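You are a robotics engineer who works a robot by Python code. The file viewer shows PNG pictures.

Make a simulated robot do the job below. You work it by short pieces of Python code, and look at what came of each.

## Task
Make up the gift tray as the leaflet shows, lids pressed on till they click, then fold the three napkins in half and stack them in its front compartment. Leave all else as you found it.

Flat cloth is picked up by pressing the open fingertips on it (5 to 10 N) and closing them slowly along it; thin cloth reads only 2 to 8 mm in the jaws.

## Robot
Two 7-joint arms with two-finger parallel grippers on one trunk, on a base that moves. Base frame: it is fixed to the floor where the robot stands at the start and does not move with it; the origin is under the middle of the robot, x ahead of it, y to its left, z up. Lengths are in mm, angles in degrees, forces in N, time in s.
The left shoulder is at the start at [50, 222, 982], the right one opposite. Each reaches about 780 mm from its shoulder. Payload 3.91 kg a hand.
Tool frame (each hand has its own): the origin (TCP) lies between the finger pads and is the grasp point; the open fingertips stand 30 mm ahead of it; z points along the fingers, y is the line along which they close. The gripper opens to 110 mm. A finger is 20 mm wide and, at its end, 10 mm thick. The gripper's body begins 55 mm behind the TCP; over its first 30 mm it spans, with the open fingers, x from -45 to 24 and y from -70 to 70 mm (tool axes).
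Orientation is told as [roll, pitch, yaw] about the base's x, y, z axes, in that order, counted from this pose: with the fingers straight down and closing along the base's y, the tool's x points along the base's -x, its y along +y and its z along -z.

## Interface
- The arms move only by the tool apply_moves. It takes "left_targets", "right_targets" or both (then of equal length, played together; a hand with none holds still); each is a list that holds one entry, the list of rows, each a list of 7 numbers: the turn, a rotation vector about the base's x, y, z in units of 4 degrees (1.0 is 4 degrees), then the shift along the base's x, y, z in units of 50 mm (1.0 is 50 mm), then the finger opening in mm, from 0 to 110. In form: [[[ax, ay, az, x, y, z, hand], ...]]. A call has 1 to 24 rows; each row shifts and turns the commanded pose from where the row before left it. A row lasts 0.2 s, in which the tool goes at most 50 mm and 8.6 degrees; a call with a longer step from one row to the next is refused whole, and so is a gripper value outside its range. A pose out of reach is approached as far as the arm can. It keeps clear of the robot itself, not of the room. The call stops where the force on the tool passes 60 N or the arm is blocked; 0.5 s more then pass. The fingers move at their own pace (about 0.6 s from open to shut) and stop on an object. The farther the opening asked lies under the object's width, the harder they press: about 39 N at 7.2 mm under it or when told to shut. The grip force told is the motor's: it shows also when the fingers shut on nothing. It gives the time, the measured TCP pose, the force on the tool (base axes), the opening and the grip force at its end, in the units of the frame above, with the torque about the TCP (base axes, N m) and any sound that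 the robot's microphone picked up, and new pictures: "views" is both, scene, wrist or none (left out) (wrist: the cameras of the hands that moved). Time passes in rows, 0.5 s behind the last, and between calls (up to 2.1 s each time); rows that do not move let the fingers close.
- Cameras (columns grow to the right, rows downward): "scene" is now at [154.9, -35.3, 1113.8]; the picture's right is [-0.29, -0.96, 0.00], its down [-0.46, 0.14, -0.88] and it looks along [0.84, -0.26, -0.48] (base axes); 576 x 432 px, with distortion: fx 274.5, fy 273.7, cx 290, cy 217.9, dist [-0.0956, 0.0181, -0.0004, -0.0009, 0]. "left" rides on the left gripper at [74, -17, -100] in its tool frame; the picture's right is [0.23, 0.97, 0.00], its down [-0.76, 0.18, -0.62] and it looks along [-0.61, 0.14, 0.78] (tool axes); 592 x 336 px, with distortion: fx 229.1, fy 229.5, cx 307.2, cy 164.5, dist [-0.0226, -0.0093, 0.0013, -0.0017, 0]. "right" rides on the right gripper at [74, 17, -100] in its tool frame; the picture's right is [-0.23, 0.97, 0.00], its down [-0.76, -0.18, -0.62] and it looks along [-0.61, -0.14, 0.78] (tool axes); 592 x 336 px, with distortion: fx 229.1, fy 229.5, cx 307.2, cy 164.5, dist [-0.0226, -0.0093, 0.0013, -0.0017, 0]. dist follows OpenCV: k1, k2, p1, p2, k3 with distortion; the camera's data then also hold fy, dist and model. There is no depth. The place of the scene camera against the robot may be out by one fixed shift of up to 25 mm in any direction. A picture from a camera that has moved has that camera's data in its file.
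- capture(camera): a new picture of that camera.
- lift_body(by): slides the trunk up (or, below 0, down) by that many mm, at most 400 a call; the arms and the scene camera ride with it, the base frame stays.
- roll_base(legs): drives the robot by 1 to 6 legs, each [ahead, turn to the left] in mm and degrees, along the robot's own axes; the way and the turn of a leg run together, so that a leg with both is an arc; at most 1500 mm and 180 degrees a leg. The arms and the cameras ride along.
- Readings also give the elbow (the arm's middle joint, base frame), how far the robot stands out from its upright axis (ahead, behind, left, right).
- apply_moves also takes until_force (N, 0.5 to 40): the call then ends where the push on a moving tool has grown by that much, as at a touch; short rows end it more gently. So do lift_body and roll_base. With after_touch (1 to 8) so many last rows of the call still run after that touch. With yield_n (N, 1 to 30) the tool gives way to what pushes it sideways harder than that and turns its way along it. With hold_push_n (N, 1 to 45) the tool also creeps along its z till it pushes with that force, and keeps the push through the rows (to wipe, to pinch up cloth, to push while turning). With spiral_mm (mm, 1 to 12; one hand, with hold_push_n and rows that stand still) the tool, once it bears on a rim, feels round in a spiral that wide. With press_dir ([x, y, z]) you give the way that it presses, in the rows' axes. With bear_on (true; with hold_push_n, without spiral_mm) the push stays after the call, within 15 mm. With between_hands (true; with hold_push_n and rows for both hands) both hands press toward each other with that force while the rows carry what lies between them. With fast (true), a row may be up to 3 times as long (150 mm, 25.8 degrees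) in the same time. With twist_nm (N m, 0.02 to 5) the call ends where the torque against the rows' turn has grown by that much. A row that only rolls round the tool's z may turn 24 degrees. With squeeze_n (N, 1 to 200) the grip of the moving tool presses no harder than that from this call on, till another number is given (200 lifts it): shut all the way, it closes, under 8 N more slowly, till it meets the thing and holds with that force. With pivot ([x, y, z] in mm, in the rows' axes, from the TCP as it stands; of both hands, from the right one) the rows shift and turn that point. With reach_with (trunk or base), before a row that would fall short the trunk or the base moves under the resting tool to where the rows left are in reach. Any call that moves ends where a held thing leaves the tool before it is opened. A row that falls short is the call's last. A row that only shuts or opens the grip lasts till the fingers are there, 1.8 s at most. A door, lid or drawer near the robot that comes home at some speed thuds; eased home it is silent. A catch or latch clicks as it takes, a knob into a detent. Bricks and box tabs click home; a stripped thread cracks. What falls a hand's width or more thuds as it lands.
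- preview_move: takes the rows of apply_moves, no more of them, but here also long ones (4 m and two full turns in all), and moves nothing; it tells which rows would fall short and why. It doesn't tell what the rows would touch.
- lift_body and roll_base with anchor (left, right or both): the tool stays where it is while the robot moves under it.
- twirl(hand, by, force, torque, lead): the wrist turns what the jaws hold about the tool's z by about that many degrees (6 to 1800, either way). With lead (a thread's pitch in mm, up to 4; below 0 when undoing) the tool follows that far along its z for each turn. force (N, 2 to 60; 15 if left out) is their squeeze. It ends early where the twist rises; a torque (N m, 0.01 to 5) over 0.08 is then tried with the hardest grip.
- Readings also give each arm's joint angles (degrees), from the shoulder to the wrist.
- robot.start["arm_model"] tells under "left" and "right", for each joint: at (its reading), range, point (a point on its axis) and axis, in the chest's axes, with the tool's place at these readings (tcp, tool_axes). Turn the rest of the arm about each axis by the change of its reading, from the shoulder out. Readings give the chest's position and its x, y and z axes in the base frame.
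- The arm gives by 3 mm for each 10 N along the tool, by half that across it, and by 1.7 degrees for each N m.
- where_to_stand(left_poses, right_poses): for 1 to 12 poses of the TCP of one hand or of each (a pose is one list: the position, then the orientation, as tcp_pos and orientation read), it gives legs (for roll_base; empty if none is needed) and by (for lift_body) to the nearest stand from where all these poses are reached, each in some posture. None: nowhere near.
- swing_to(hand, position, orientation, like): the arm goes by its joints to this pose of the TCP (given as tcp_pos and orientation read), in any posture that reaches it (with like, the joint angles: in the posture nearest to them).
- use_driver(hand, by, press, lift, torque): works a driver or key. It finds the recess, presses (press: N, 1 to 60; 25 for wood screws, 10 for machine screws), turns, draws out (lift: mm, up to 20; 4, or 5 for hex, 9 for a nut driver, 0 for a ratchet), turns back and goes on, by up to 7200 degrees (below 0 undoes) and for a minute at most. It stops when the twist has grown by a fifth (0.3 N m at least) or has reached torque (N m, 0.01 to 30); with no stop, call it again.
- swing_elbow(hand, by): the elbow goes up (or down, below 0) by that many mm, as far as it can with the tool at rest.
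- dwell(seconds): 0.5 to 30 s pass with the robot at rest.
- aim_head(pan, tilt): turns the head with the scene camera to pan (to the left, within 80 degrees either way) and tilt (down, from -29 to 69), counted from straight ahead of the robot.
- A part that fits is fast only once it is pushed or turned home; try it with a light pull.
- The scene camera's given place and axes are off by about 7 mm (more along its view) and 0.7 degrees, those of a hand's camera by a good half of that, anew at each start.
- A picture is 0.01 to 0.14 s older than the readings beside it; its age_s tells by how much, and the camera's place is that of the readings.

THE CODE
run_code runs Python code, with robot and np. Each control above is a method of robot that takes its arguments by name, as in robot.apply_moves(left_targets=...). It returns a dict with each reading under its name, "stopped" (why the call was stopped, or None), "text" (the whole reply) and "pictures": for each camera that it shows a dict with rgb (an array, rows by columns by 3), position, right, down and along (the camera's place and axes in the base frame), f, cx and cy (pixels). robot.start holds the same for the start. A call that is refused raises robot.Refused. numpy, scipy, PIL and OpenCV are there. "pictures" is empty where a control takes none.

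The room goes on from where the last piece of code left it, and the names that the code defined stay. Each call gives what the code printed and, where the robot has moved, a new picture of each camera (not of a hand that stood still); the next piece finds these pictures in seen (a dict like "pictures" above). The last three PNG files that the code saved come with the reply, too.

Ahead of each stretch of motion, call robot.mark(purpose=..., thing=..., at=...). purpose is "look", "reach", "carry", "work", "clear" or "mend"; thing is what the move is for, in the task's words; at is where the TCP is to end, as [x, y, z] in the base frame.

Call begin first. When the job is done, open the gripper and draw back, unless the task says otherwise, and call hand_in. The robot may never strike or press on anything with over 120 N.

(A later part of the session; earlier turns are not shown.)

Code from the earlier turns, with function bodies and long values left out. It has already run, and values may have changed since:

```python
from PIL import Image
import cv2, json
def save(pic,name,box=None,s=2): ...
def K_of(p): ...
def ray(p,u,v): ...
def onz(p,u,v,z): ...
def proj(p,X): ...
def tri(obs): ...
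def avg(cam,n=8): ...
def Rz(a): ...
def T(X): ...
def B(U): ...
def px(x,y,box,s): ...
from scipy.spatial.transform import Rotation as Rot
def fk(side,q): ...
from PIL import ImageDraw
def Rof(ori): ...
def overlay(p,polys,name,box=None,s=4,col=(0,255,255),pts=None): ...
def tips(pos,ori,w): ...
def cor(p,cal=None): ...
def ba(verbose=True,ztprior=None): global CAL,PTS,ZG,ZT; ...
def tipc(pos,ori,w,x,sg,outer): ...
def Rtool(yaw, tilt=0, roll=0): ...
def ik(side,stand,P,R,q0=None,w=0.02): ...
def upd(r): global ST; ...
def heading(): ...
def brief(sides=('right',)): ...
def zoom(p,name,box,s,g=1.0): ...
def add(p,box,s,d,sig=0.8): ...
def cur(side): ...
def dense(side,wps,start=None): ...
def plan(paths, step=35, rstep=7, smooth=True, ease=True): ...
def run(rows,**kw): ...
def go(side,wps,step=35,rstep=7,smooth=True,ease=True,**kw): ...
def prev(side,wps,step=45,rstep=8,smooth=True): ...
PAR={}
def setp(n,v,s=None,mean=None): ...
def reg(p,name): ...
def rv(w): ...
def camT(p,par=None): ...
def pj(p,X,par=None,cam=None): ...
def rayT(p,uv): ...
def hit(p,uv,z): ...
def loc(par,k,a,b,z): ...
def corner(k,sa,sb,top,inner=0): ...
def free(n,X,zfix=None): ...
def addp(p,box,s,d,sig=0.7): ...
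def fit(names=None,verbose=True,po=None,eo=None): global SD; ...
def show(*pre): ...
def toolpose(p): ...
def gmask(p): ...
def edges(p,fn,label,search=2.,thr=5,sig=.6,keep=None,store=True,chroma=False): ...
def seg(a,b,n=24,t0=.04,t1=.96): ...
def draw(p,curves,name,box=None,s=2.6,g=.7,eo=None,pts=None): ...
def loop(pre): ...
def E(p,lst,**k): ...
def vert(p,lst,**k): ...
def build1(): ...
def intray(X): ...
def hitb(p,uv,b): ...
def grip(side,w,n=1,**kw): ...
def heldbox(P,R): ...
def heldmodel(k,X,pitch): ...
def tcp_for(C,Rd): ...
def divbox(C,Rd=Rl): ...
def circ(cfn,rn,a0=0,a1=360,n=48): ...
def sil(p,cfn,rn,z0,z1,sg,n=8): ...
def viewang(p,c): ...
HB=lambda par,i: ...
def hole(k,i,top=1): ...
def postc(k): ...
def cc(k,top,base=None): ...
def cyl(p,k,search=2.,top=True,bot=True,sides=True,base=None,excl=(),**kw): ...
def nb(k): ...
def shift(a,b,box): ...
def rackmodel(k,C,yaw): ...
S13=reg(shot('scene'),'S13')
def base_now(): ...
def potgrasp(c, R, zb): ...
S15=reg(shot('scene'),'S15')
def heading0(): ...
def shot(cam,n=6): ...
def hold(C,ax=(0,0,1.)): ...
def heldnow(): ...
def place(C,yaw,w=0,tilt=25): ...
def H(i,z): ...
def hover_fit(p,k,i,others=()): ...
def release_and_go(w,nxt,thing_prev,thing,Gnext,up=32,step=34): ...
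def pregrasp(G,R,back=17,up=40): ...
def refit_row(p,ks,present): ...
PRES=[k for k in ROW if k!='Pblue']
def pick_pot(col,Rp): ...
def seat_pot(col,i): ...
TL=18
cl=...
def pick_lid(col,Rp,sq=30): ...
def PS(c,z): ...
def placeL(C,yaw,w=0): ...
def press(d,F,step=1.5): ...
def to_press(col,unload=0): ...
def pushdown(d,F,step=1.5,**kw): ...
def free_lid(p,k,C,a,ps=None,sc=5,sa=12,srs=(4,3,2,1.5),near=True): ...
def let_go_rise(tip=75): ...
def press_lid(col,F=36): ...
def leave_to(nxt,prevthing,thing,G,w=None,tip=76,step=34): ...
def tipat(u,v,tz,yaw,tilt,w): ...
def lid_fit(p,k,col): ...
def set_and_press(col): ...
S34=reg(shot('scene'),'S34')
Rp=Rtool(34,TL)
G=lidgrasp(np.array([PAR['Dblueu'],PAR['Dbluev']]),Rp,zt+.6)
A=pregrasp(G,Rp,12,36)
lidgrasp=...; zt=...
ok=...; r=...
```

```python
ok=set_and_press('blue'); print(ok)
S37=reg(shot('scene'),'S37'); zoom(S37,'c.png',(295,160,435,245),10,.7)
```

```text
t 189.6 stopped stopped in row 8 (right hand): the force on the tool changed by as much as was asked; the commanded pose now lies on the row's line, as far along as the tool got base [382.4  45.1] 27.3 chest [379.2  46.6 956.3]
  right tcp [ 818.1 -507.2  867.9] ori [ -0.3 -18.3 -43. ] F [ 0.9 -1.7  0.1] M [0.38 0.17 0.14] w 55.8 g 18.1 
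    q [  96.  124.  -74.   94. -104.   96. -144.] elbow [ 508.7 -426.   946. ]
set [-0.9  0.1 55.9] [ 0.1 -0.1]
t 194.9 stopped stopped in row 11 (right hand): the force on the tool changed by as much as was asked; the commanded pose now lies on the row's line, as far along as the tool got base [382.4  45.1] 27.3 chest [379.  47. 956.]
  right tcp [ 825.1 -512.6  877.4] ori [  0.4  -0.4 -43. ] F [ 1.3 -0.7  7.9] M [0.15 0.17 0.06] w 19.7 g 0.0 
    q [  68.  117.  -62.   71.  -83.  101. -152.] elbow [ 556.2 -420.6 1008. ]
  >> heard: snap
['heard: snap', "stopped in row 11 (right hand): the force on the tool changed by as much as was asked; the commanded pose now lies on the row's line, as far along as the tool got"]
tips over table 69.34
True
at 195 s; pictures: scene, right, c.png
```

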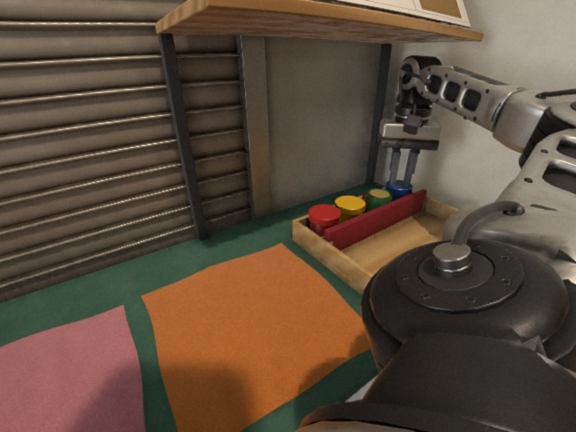

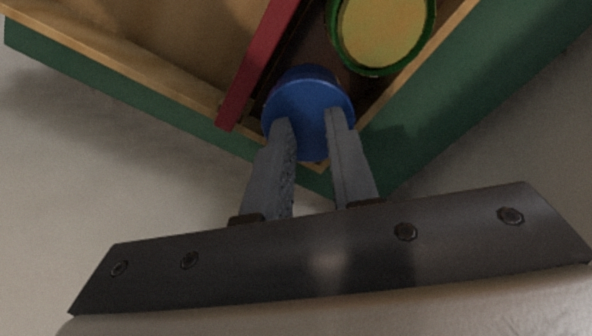

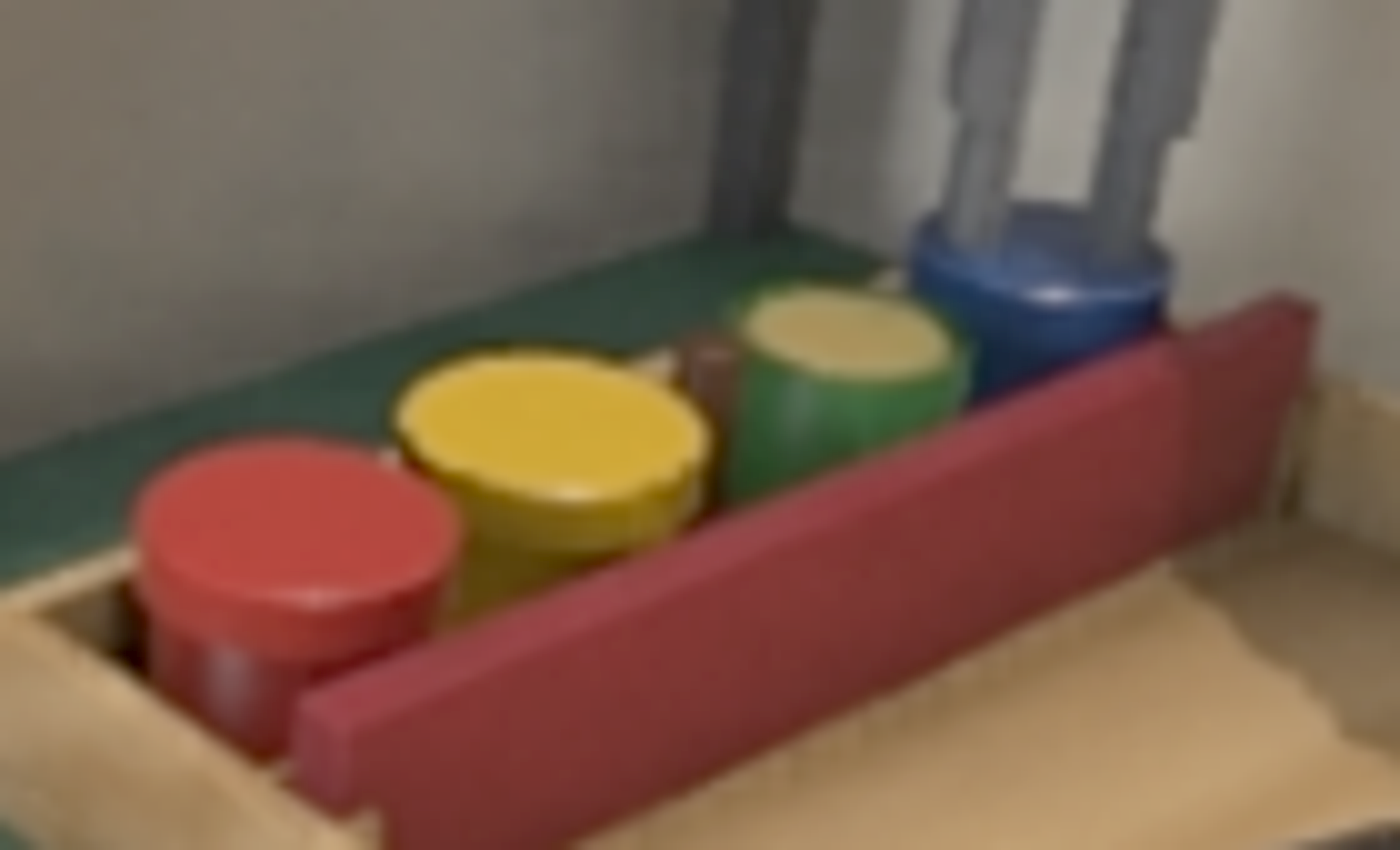

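```python
Rp=Rtool(35,TL); G=lidgrasp(np.array([PAR['Dgreenu'],PAR['Dgreenv']]),Rp,zt); A=pregrasp(G,Rp,12,36)
r=leave_to([tipat(865,-400,80,-40,12,36),tipat(880,-30,72,-14,TL,74)],"blue lid","green lid",G,tip=77)
if r is not None and not r['stopped'] and T(ST['right_elbow'])[2]<1035:
    r=upd(robot.roll_base(legs=[[0,46]])); brief()
    t=prev('right',[(A,Rp,74),(G,Rp,74)])['text']; print(t)
    ok=False
    if t=='every row is in reach' and not r['stopped']:
        r=go('right',[(A,Rp,74)],step=34); brief()
        R38=reg(shot('right'),'R38'); L38=reg(shot('left'),'L38'); old=(PAR['Dgreenu'],PAR['Dgreenv']); refit_row(R38,['Dgreen'],PRES); zt=PAR['zt']
        draw(R38,cl,'a.png',(200,0,500,180),4)
        if np.hypot(PAR['Dgreenu']-old[0],PAR['Dgreenv']-old[1])<1.5: ok=pick_lid('green',Rp,20)
```

```text
t 199.3 stopped None base [382.4  45.1] 27.3 chest [379.2  46.6 956.1]
  right tcp [871.1 -27.8 879. ] ori [ -0.2 -17.8 -13.7] F [-0.  -2.  -0.6] M [ 0.36 -0.09  0.11] w 74.8 g 0.0 
    q [ 85.  61. -62. 120. -99. 114. -86.] elbow [ 782.4 -279.   951. ]
t 201.9 stopped None base [379.   44.6] 74.2 chest [379.3  46.5 956.1]
  right tcp [770.8 353.8 878.7] ori [ -0.2 -17.8  33. ] F [ 1.  -1.1  1.2] M [0.19 0.2  0.12] w 74.8 g 0.0 
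    q [ 85.  61. -62. 120. -99. 114. -86.] elbow [892.7 116.7 951. ]
every row is in reach
t 204.1 stopped None base [378.9  44.6] 74.2 chest [379.2  46.5 956.9]
  right tcp [914.7 549.  848.8] ori [  0.  -18.1  35. ] F [ 1.6 -1.   0. ] M [0.14 0.22 0.16] w 74.8 g 0.0 
    q [  92.   35.  -76.   48. -113.   90. -131.] elbow [825.4 235.1 972. ]
{'Dgreen': (np.float64(931.7), np.float64(560.4))}
t 207.3 stopped None base [378.9  44.6] 74.2 chest [379.1  46.4 957. ]
  right tcp [925.1 556.  812. ] ori [  0.2 -17.9  35. ] F [ 2.8 -0.4  2.2] M [0.19 0.5  0.18] w 55.8 g 18.9 
    q [  89.   34.  -77.   43. -113.   86. -133.] elbow [820.3 241.9 957. ]
  >> left_mean force: [1.18, 2.73, 1.05]
  >> right_mean force: [1.73, -1.08, 0.96]
lateral -0.25 tip low 2.35
at 207 s; pictures: scene, right, left, a.png
```

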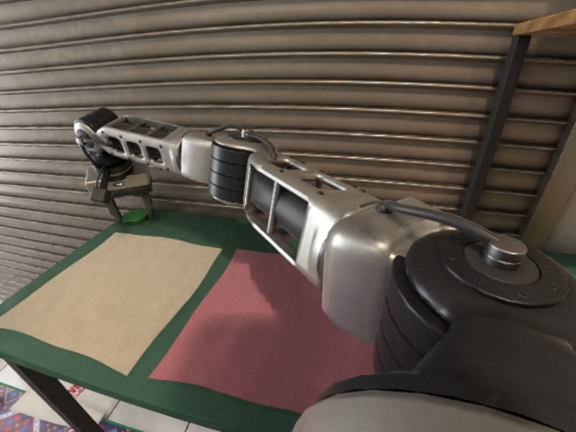

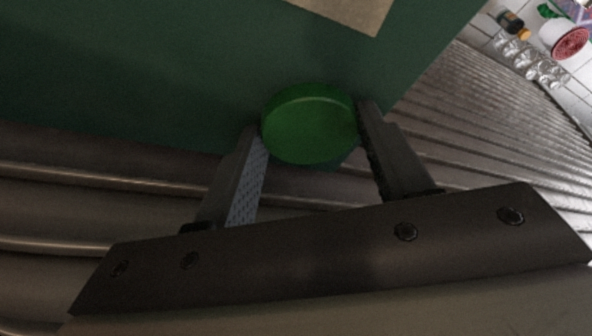

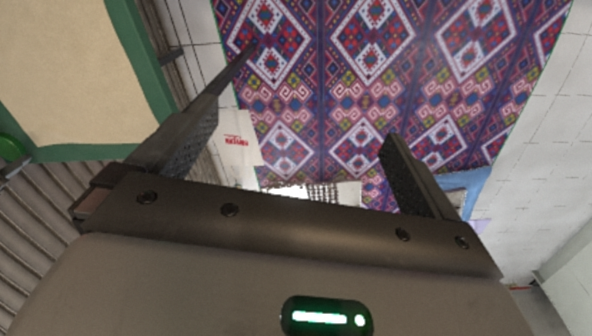

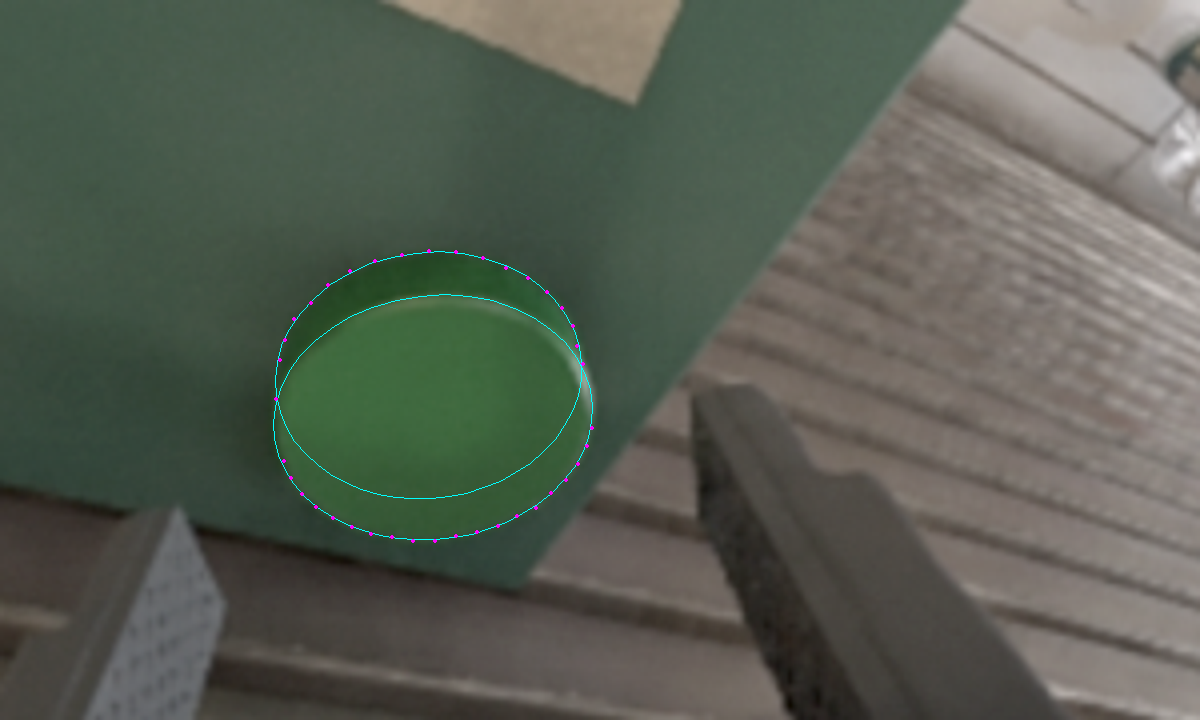

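```python
S39=reg(shot('scene'),'S39')
if ok:
    robot.mark(purpose="carry",thing="green lid",at=B(placeL(PS('green',56),-43)[0]).tolist())
    wp=[placeL([924,553,zt+20],35),placeL([885,490,zt+48],34),placeL([800,330,zt+66],30)]
    r=go('right',wp,step=30); brief(); ok=False
    if 935<T(ST['right_elbow'])[2]<1035 and not r['stopped']:
        r=upd(robot.roll_base(legs=[[0,-46]])); brief()
        wp=[placeL([882,-260,zt+73],-32),placeL([878,-420,zt+74],-41),placeL(PS('green',73.5)+[14,3,0],-43),placeL(PS('green',69),-43)]
        t=prev('right',wp)['text']; print(t)
        if t=='every row is in reach' and not r['stopped']:
            r=go('right',wp,step=30); brief()
            R40=reg(shot('right'),'R40'); ok=lid_fit(R40,'Dh40','green'); print(ok)
```

```text
t 210.1 stopped None base [378.9  44.6] 74.2 chest [379.3  46.6 956.9]
  right tcp [793.9 324.9 877.5] ori [  0.1 -18.   30.2] F [2.  0.6 0.3] M [-0.04  0.41  0.06] w 55.8 g 19.1 
    q [ 90.  70. -68. 124. -96. 110. -87.] elbow [902.2  72.6 965. ]
t 212.7 stopped None base [374.4  47.6] 28.4 chest [379.2  46.6 956.9]
  right tcp [869.  -53.  877.4] ori [  0.1 -18.1 -15.6] F [ 0.9 -1.2 -0.1] M [0.24 0.06 0.1 ] w 55.8 g 18.9 
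    q [ 90.  70. -68. 123. -96. 110. -86.] elbow [ 765.7 -306.2  965. ]
every row is in reach
t 216.3 stopped None base [374.4  47.6] 28.3 chest [379.1  46.5 956.8]
  right tcp [ 819.3 -443.9  881.3] ori [  0.2 -18.  -43.1] F [ 1.6 -1.1  0.2] M [0.3  0.18 0.01] w 55.8 g 18.9 
    q [  92.  126.  -70.  105.  -99.   99. -132.] elbow [ 507.5 -422.2  958. ]
moved by fit [-0.1  0.1  0.1] tilt -0.28 -0.02 off pot [-0.4 -0.5 69.5]
True
at 216 s; pictures: scene, right, left, a.png
```

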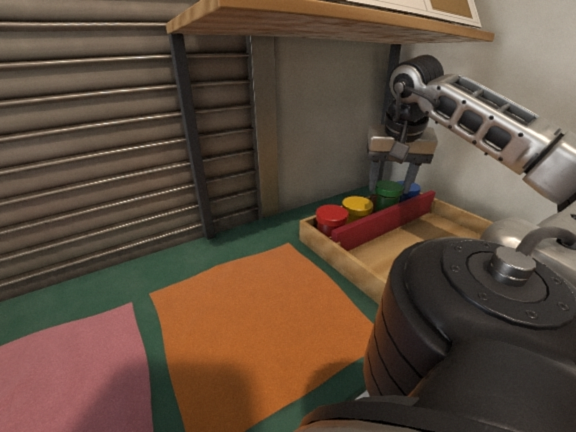

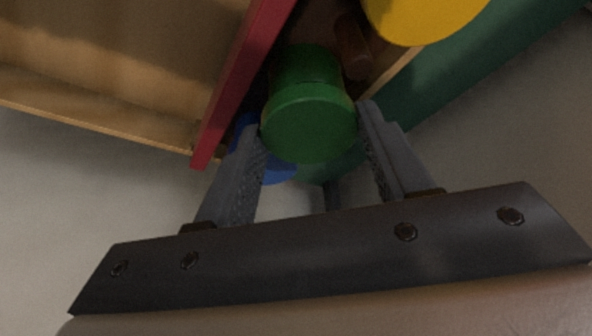

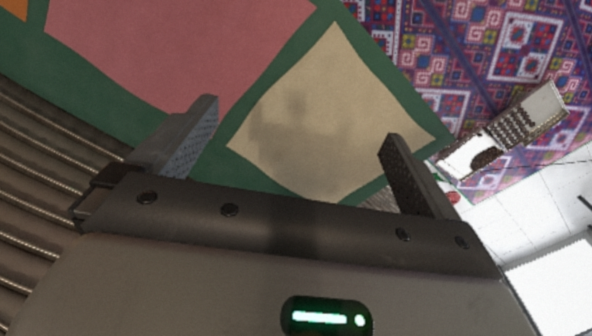

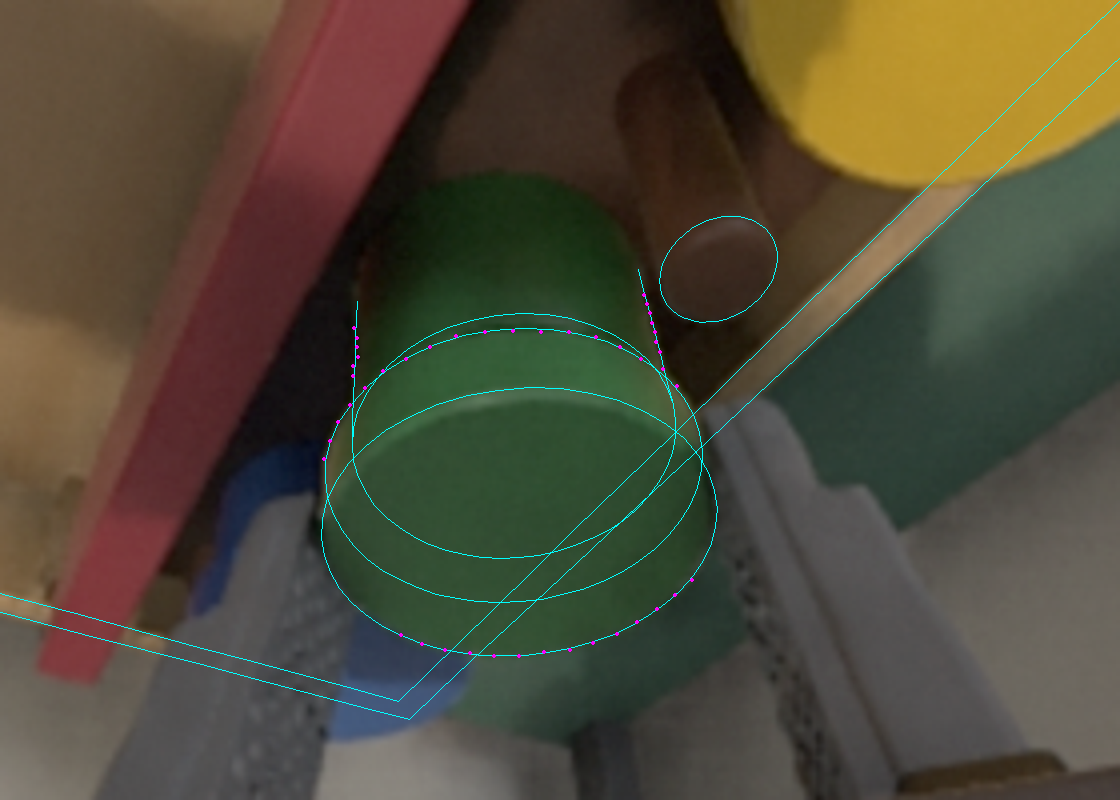

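```python
ok=set_and_press('green'); print(ok)
S41=reg(shot('scene'),'S41'); L41=reg(shot('left'),'L41'); zoom(S41,'c.png',(295,160,445,250),10,.7); brief(('left',))
```

```text
t 218.4 stopped stopped in row 7 (right hand): the force on the tool changed by as much as was asked; the commanded pose now lies on the row's line, as far along as the tool got base [374.4  47.6] 28.3 chest [379.2  46.7 956.7]
  right tcp [ 820.1 -442.6  867.8] ori [  0.1 -17.9 -43.1] F [ 0.  -1.1  1.4] M [0.16 0.15 0.25] w 55.8 g 18.6 
    q [  92.  127.  -73.  106. -100.   96. -132.] elbow [ 504.3 -422.1  957. ]
set [ 0.4  0.7 55.9] [-0.1 -0. ]
t 223.8 stopped stopped in row 12 (right hand): the force on the tool changed by as much as was asked; the commanded pose now lies on the row's line, as far along as the tool got base [374.4  47.6] 28.3 chest [379.   46.9 957.6]
  right tcp [ 825.8 -448.5  877.3] ori [  0.2  -0.3 -43. ] F [ 2.  -1.6  7.4] M [0.04 0.23 0.01] w 20.4 g 0.0 
    q [  70.  121.  -63.   87.  -80.  100. -139.] elbow [ 542.7 -417.5 1013. ]
  >> heard: snap
['heard: snap', "stopped in row 12 (right hand): the force on the tool changed by as much as was asked; the commanded pose now lies on the row's line, as far along as the tool got"]
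tips over table 69.27
True
t 223.8 stopped stopped in row 12 (right hand): the force on the tool changed by as much as was asked; the commanded pose now lies on the row's line, as far along as the tool got base [374.4  47.6] 28.3 chest [379.   46.9 957.6]
  left tcp [ 670.9  326.2 1002.5] ori [-0.1  0.  28.6] F [ 2.5  0.8 -1.1] M [-0.23  0.6   0.02] w 110.2 g 0.0 
    q [ 135.   29. -104.   94.  -51.   97. -118.] elbow [ 427.2  471.3 1144. ]
  >> heard: snap
at 224 s; pictures: scene, right, c.png
```

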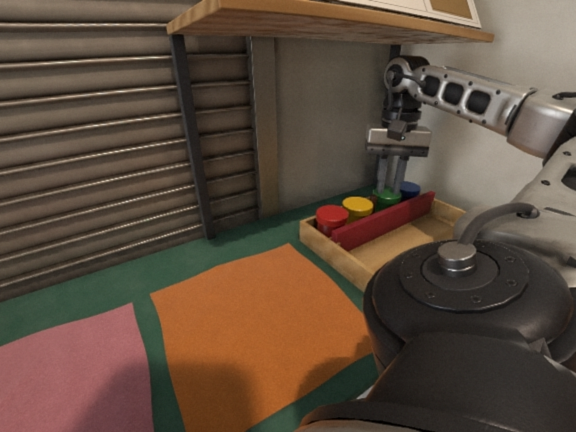

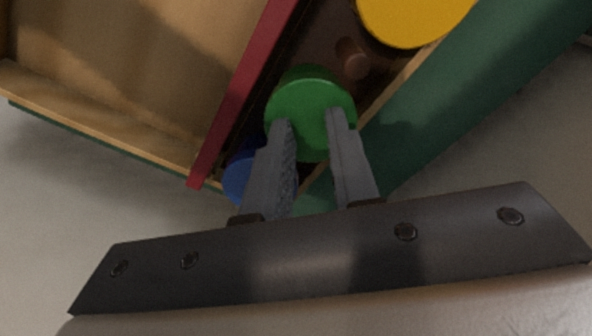

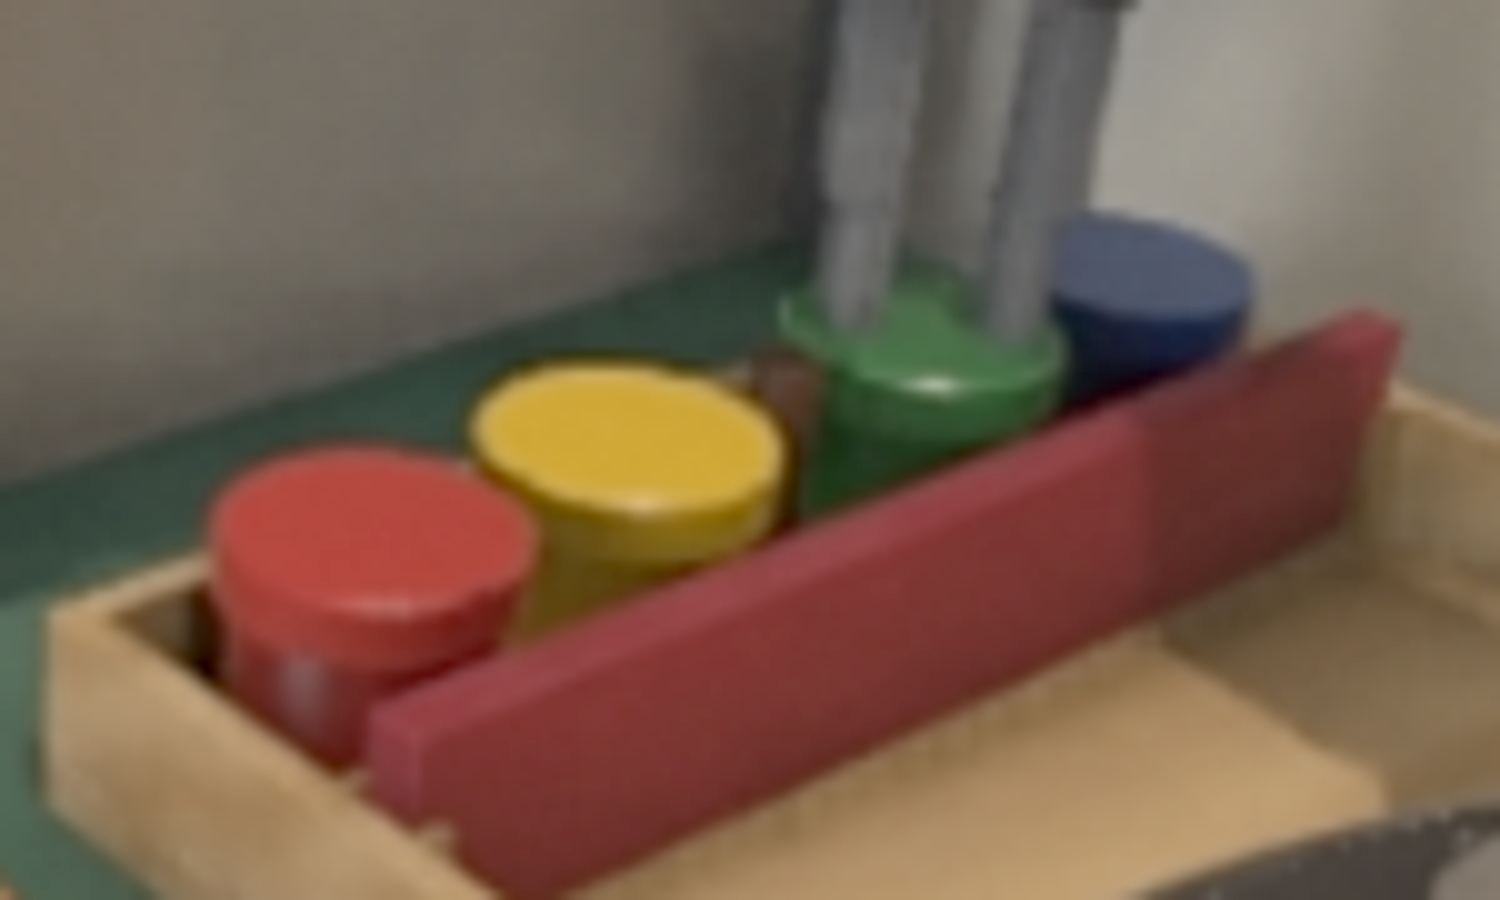

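```python
def ortho(p,u0,u1,v0,v1,z,s=2.,g=.75):
    uu,vv=np.meshgrid(np.arange(u1,u0,-1/s),np.arange(v1,v0,-1/s),indexing='ij')
    X=np.c_[uu.ravel(),vv.ravel(),np.full(uu.size,z)]; o,R=camT(p); c=(X-o)@R; uv=pj(p,X)
    bad=(c[:,2]<10)|(np.hypot(c[:,0],c[:,1])>1.75*c[:,2]); uv[bad]=-10
    im=cv2.remap(p['rgb'],uv[:,0].reshape(uu.shape).astype(np.float32),uv[:,1].reshape(uu.shape).astype(np.float32),cv2.INTER_CUBIC)
    im=Image.fromarray((255*(im/255.)**g).astype(np.uint8)); d=ImageDraw.Draw(im)
    for u in range(int(np.ceil(u0/50)*50),int(u1),50): d.line([0,(u1-u)*s,8,(u1-u)*s],fill=(0,255,255)); d.text((10,(u1-u)*s-5),str(u),fill=(0,255,255))
    for v in range(int(np.ceil(v0/50)*50),int(v1),50): d.line([(v1-v)*s,0,(v1-v)*s,8],fill=(0,255,255)); d.text(((v1-v)*s-8,10),str(v),fill=(0,255,255))
    return im
ortho(S15,590,910,20,600,zt+2,2.6).save('a.png'); ortho(S13,590,910,-270,70,zt+2,2.6).save('b.png'); ortho(L41,590,910,20,600,zt+2,2.6).save('c.png')
for n in sorted(PAR):
    if n.startswith('n') and n.endswith('.u'): print(n[:-2],round(PAR[n],1),round(PAR[n[:-1]+'v'],1))
```

```text
n1BL 874.5 570.2
n1BR 868.3 317.8
n1FL 623.0 574.9
n1FR 616.7 324.5
n2BL 873.9 294.4
n2BR 867.5 43.1
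n2FL 620.9 299.1
n2FR 617.0 51.5
n3BL 871.7 17.4
n3BR 868.4 -232.4
n3FL 620.2 24.8
n3FR 613.9 -224.2
at 224 s; pictures: a.png, b.png, c.png
```

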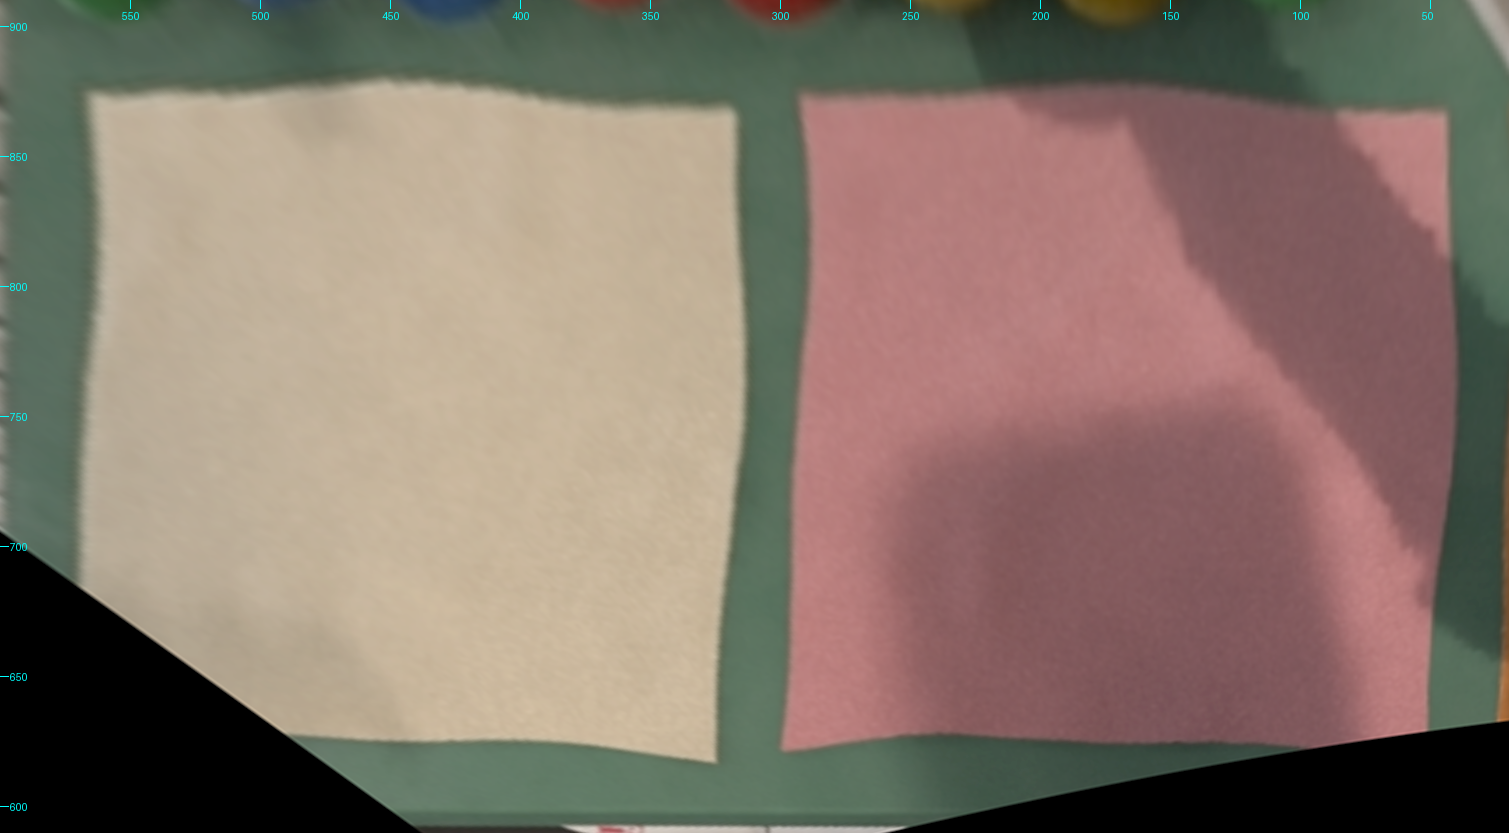

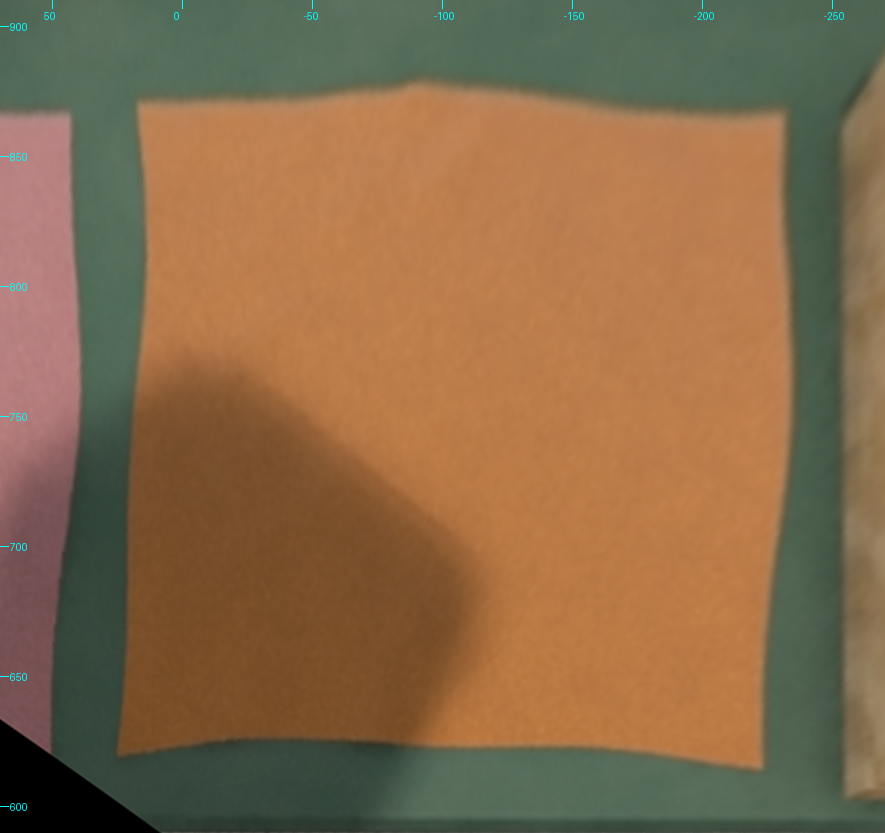

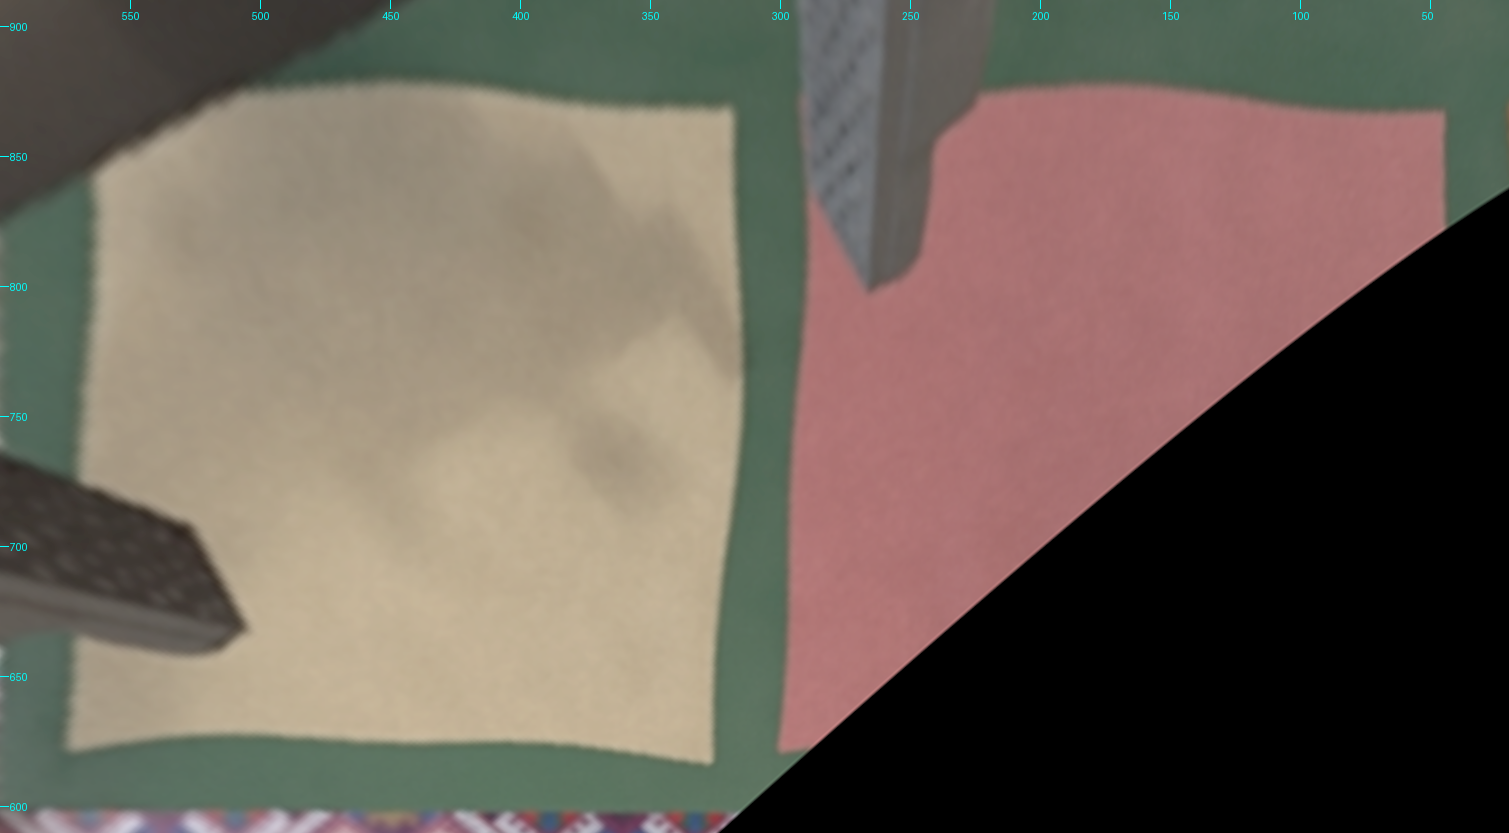

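```python
def Rn(side,lean=0,yaw=0):
    # fingers close along u; lean>0 points them away from the robot; yaw turns the pair
    return Rz(np.radians(yaw))@Rot.from_euler('y',-lean,degrees=True).as_matrix()@Rtool(-90 if side=='right' else 90)
def tp(side,u,v,tz,w,lean=0,yaw=0):
    R=Rn(side,lean,yaw); return (np.array([u,v,zt+tz])-30*R[:,2],R,w)
def prev2(paths,step=48,rstep=8.3):
    rows,_=plan(paths,step,rstep,True,False)
    n=len(rows['left'])
    if n>24: rows,_=plan_long(paths)
    return robot.preview_move(left_targets=[rows['left']],right_targets=[rows['right']])['text']
def plan_long(paths,n=24):
    rows,tr=plan(paths,48,8.3,True,False); out={}
    for s,(Pi,Ri) in tr.items():
        ii=np.unique(np.round(np.linspace(0,len(Pi)-1,n+1)).astype(int)); P=Pi[ii];R=Ri[ii]
        out[s]=np.c_[B(np.degrees((R[1:]*R[:-1].inv()).as_rotvec()))/4,B(np.diff(P,axis=0))/50,[rows[s][i-1][6] for i in ii[1:]]].tolist()
    return out,tr
def go2(paths,step=35,rstep=7,smooth=True,ease=True,**kw):
    rows,_=plan(paths,step,rstep,smooth,ease); return run(rows,**kw)
NAP={'cream':((748.5,556.5),(743.5,327)),'pink':((747.5,282.5),(743,52.5)),'orange':((746,7),(741.5,-222.5))}
(lu,lv),(ru,rv_)=NAP['cream']
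P,R=cur('right')
paths={'right':[(P+[0,0,8],R,20),tipat(785,-330,78,-62,0,30),tipat(755,0,66,-85,0,40),tp('right',ru,rv_,26,40),tp('right',ru,rv_,2,40)],
       'left':[(None,None,110),((690,390,965),Rtool(42),90),((740,540,885),Rtool(80),50),tp('left',lu,lv,26,40),tp('left',lu,lv,2,40)]}
print(prev2(paths))
for s in('left','right'):
    q=ST[s+'_joint angles']
    for Pp,Rr,_ in paths[s][1:]:
        q,e,el=ik(s,base_now(),Pp,Rr,q); print(s,q.round(),round(e,1),el.round())
```

```text
every row is in reach
left [ 131.   33. -110.   91.  -57.   94. -114.] 0.0 [ 422.  492. 1122.]
left [ 118.   32. -120.   64.  -63.   89. -103.] 0.0 [ 453.  505. 1072.]
left [ 113.   32. -122.   61.  -64.   83.  -96.] 0.0 [ 465.  508. 1049.]
left [ 111.   32. -123.   62.  -64.   80.  -96.] 0.0 [ 466.  511. 1040.]
right [ 69. 127. -57. 115. -72.  98. -97.] 0.0 [ 513. -414. 1027.]
right [ 92.  62. -68. 131. -72. 107.   6.] 0.0 [ 788. -272.  972.]
right [ 94.  -2. -82.  70. -89.  98.  10.] 0.0 [775.  43. 981.]
right [ 92.  -2. -84.  70. -90.  96.  11.] 0.0 [777.  42. 969.]
at 224 s; pictures: scene
```

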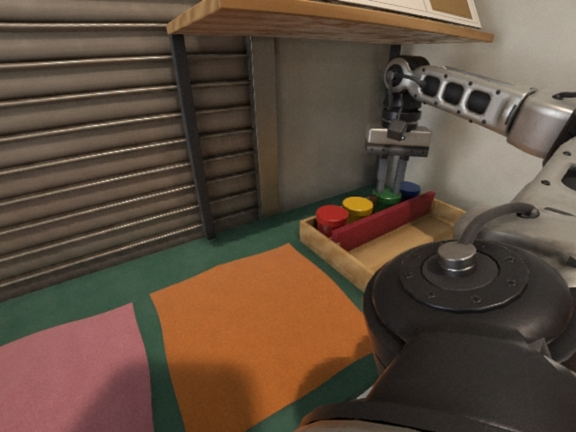

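```python
robot.mark(purpose="clear",thing="green lid",at=B(P+[0,0,8]).tolist())
r=go('right',[(P+[0,0,8],R,20)],step=9,ease=False)
robot.mark(purpose="reach",thing="cream napkin",at=B(tp('right',ru,rv_,2,40)[0]).tolist())
r=upd(robot.aim_head(pan=18,tilt=38))
paths={s:w[1:4] for s,w in paths.items()}
r=go2(paths,step=38,rstep=7); brief(('left','right'))
S42=reg(shot('scene'),'S42');R42=reg(shot('right'),'R42');L42=reg(shot('left'),'L42'); zoom(S42,'a.png',(0,0,576,432),2.4,.8)
```

```text
t 231.1 stopped None base [374.3  47.6] 28.3 chest [379.3  46.6 958. ]
  left tcp [748.2 556.5 833.2] ori [ 0.1  0.2 89.8] F [2.2 1.  0.8] M [-0.14  0.24  0.24] w 40.1 g 0.2 
    q [ 113.   32. -122.   61.  -63.   83.  -96.] elbow [ 464.9  508.2 1049. ]
  right tcp [743.8 327.2 834.2] ori [  0.   -0.1 -89.9] F [ 1.1 -2.3  1.3] M [0.34 0.17 0.06] w 40.8 g 0.0 
    q [ 96.  -2. -86.  69. -85.  96.  10.] elbow [774.5  42.2 993. ]
at 231 s; pictures: scene, right, left, a.png
```

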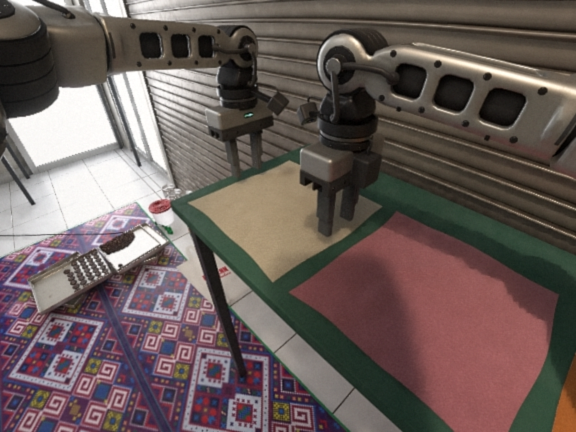

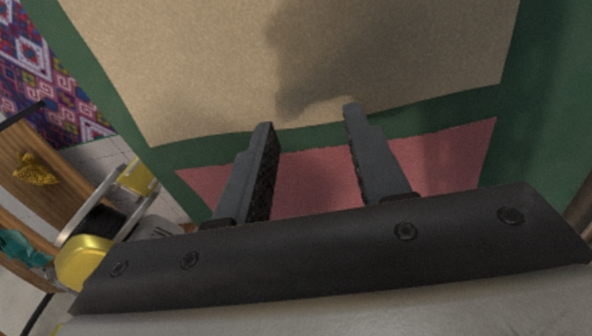

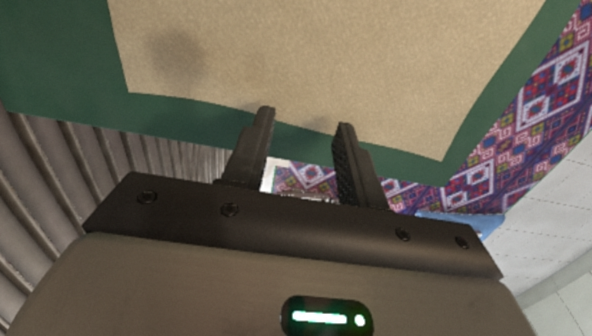

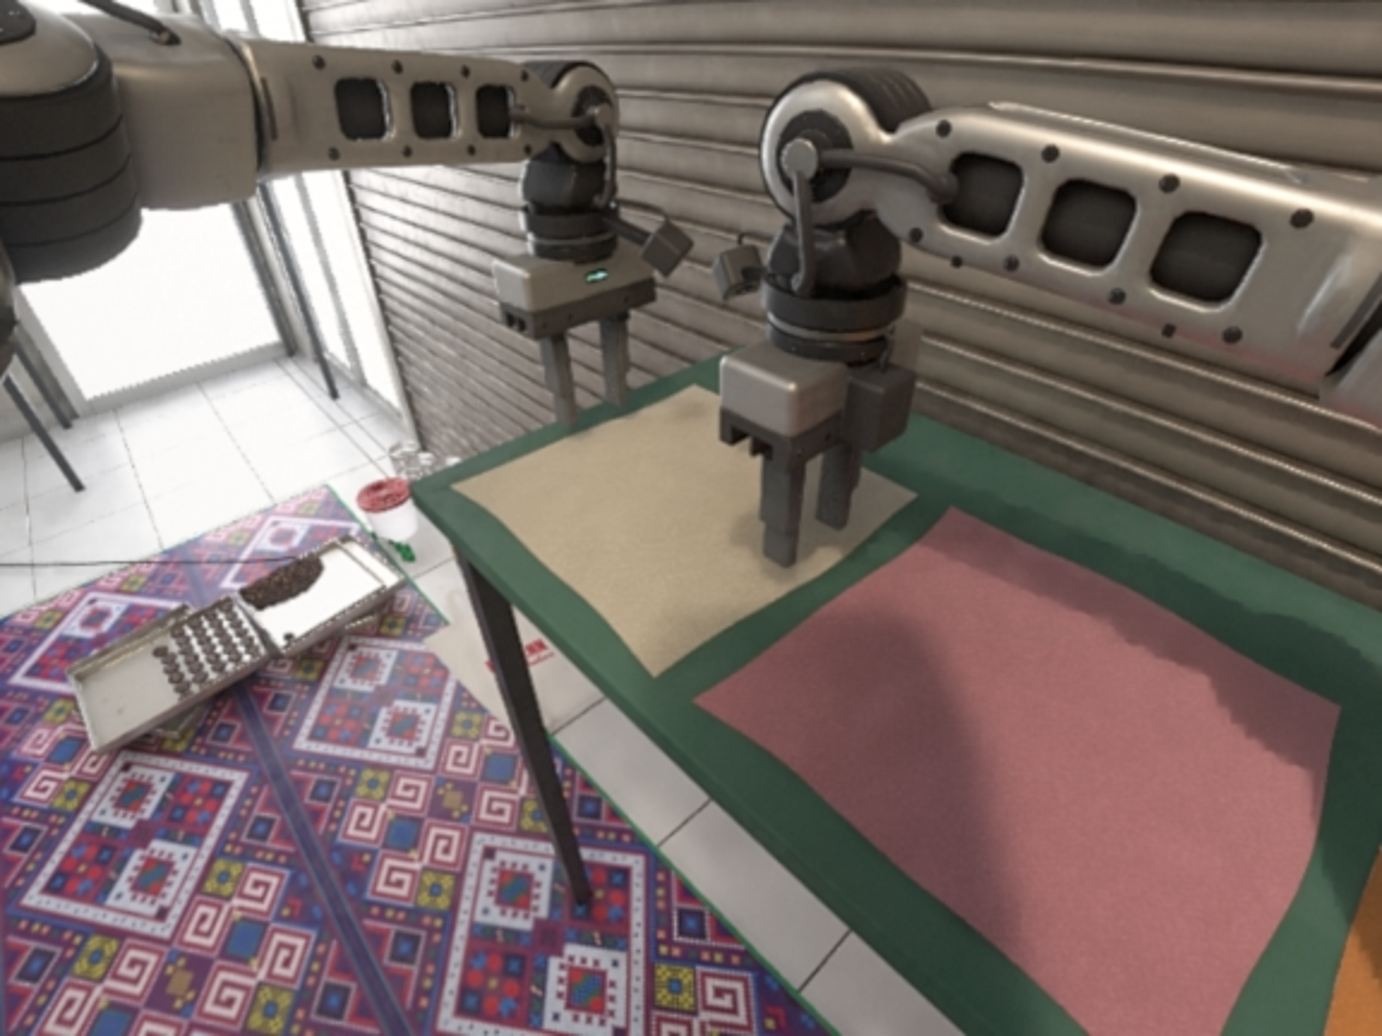

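```python
for p,cs in((R42,[(149,147),(501,84)]),(L42,[(128,92),(443,161)])):
    X=[hit(p,c,zt+2) for c in cs]; print(p['name'],X,(X[0]+X[1])/2)
robot.mark(purpose="reach",thing="cream napkin",at=B(tp('right',ru,rv_,3,40)[0]).tolist())
r=go2({'left':[tp('left',lu,lv,6,40)],'right':[tp('right',ru,rv_,6,40)]},step=10,ease=False)
def tipz(s): P,R=cur(s); return (P+30*R[:,2])-[0,0,zt]
print(tipz('left'),tipz('right'))
robot.mark(purpose="work",thing="cream napkin",at=B(tp('right',ru,rv_,3,0)[0]).tolist())
rows=[[0,0,0,0,0,0,w] for w in(40,40,40,36,32,28,24,20,16,12,8,4,0,0)]
r=run({'left':rows,'right':rows},hold_push_n=7,squeeze_n=200); brief(('left','right')); print(tipz('left'),tipz('right'))
print([l for l in r['text'].split('\n') if not l.startswith(('left_','right_','time','trunk','robot x','stands','chest','head'))])
S43=reg(shot('scene'),'S43');R43=reg(shot('right'),'R43');L43=reg(shot('left'),'L43'); zoom(S43,'a.png',(170,130,410,300),6,.8); zoom(R43,'b.png',(120,0,540,220),3.6,.7); zoom(L43,'c.png',(80,0,500,220),3.6,.8)
```

```text
R42 [array([617.7, 326.9, 780. ]), array([869.2, 318.9, 780. ])] [743.5 322.9 780. ]
L42 [array([871.8, 567. , 780. ]), array([619.4, 573.4, 780. ])] [745.6 570.2 780. ]
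[748.2 556.5   6.1] [743.9 327.5   6.3]
t 240.0 stopped None base [374.4  47.6] 28.3 chest [378.8  45.9 958. ]
  left tcp [749.1 556.1 811.2] ori [-0.6 -0.3 90.5] F [ 3.7 -0.   7.8] M [-0.15  0.5   0.06] w 2.0 g 8.6 
    q [ 111.   32. -122.   63.  -65.   80.  -95.] elbow [ 465.   511.4 1040. ]
  right tcp [743.4 326.9 811.5] ori [  0.1   0.4 -89.9] F [ 1.4 -0.1  6. ] M [ 0.04  0.15 -0.06] w 2.0 g 10.4 
    q [ 94.  -1. -87.  71. -87.  93.  10.] elbow [777.3  40.  981. ]
  >> left_mean force: [2.63, -0.23, 6.71]
  >> right_mean force: [0.95, -0.95, 6.42]
[749.4 556.3   3.2] [743.5 327.1   3.5]
["left joints allow a turn about the tool's z of: [80.0, -270.0]", "right joints allow a turn about the tool's z of: [160.0, -180.0]"]
at 240 s; pictures: scene, right, left, a.png, b.png, c.png
```

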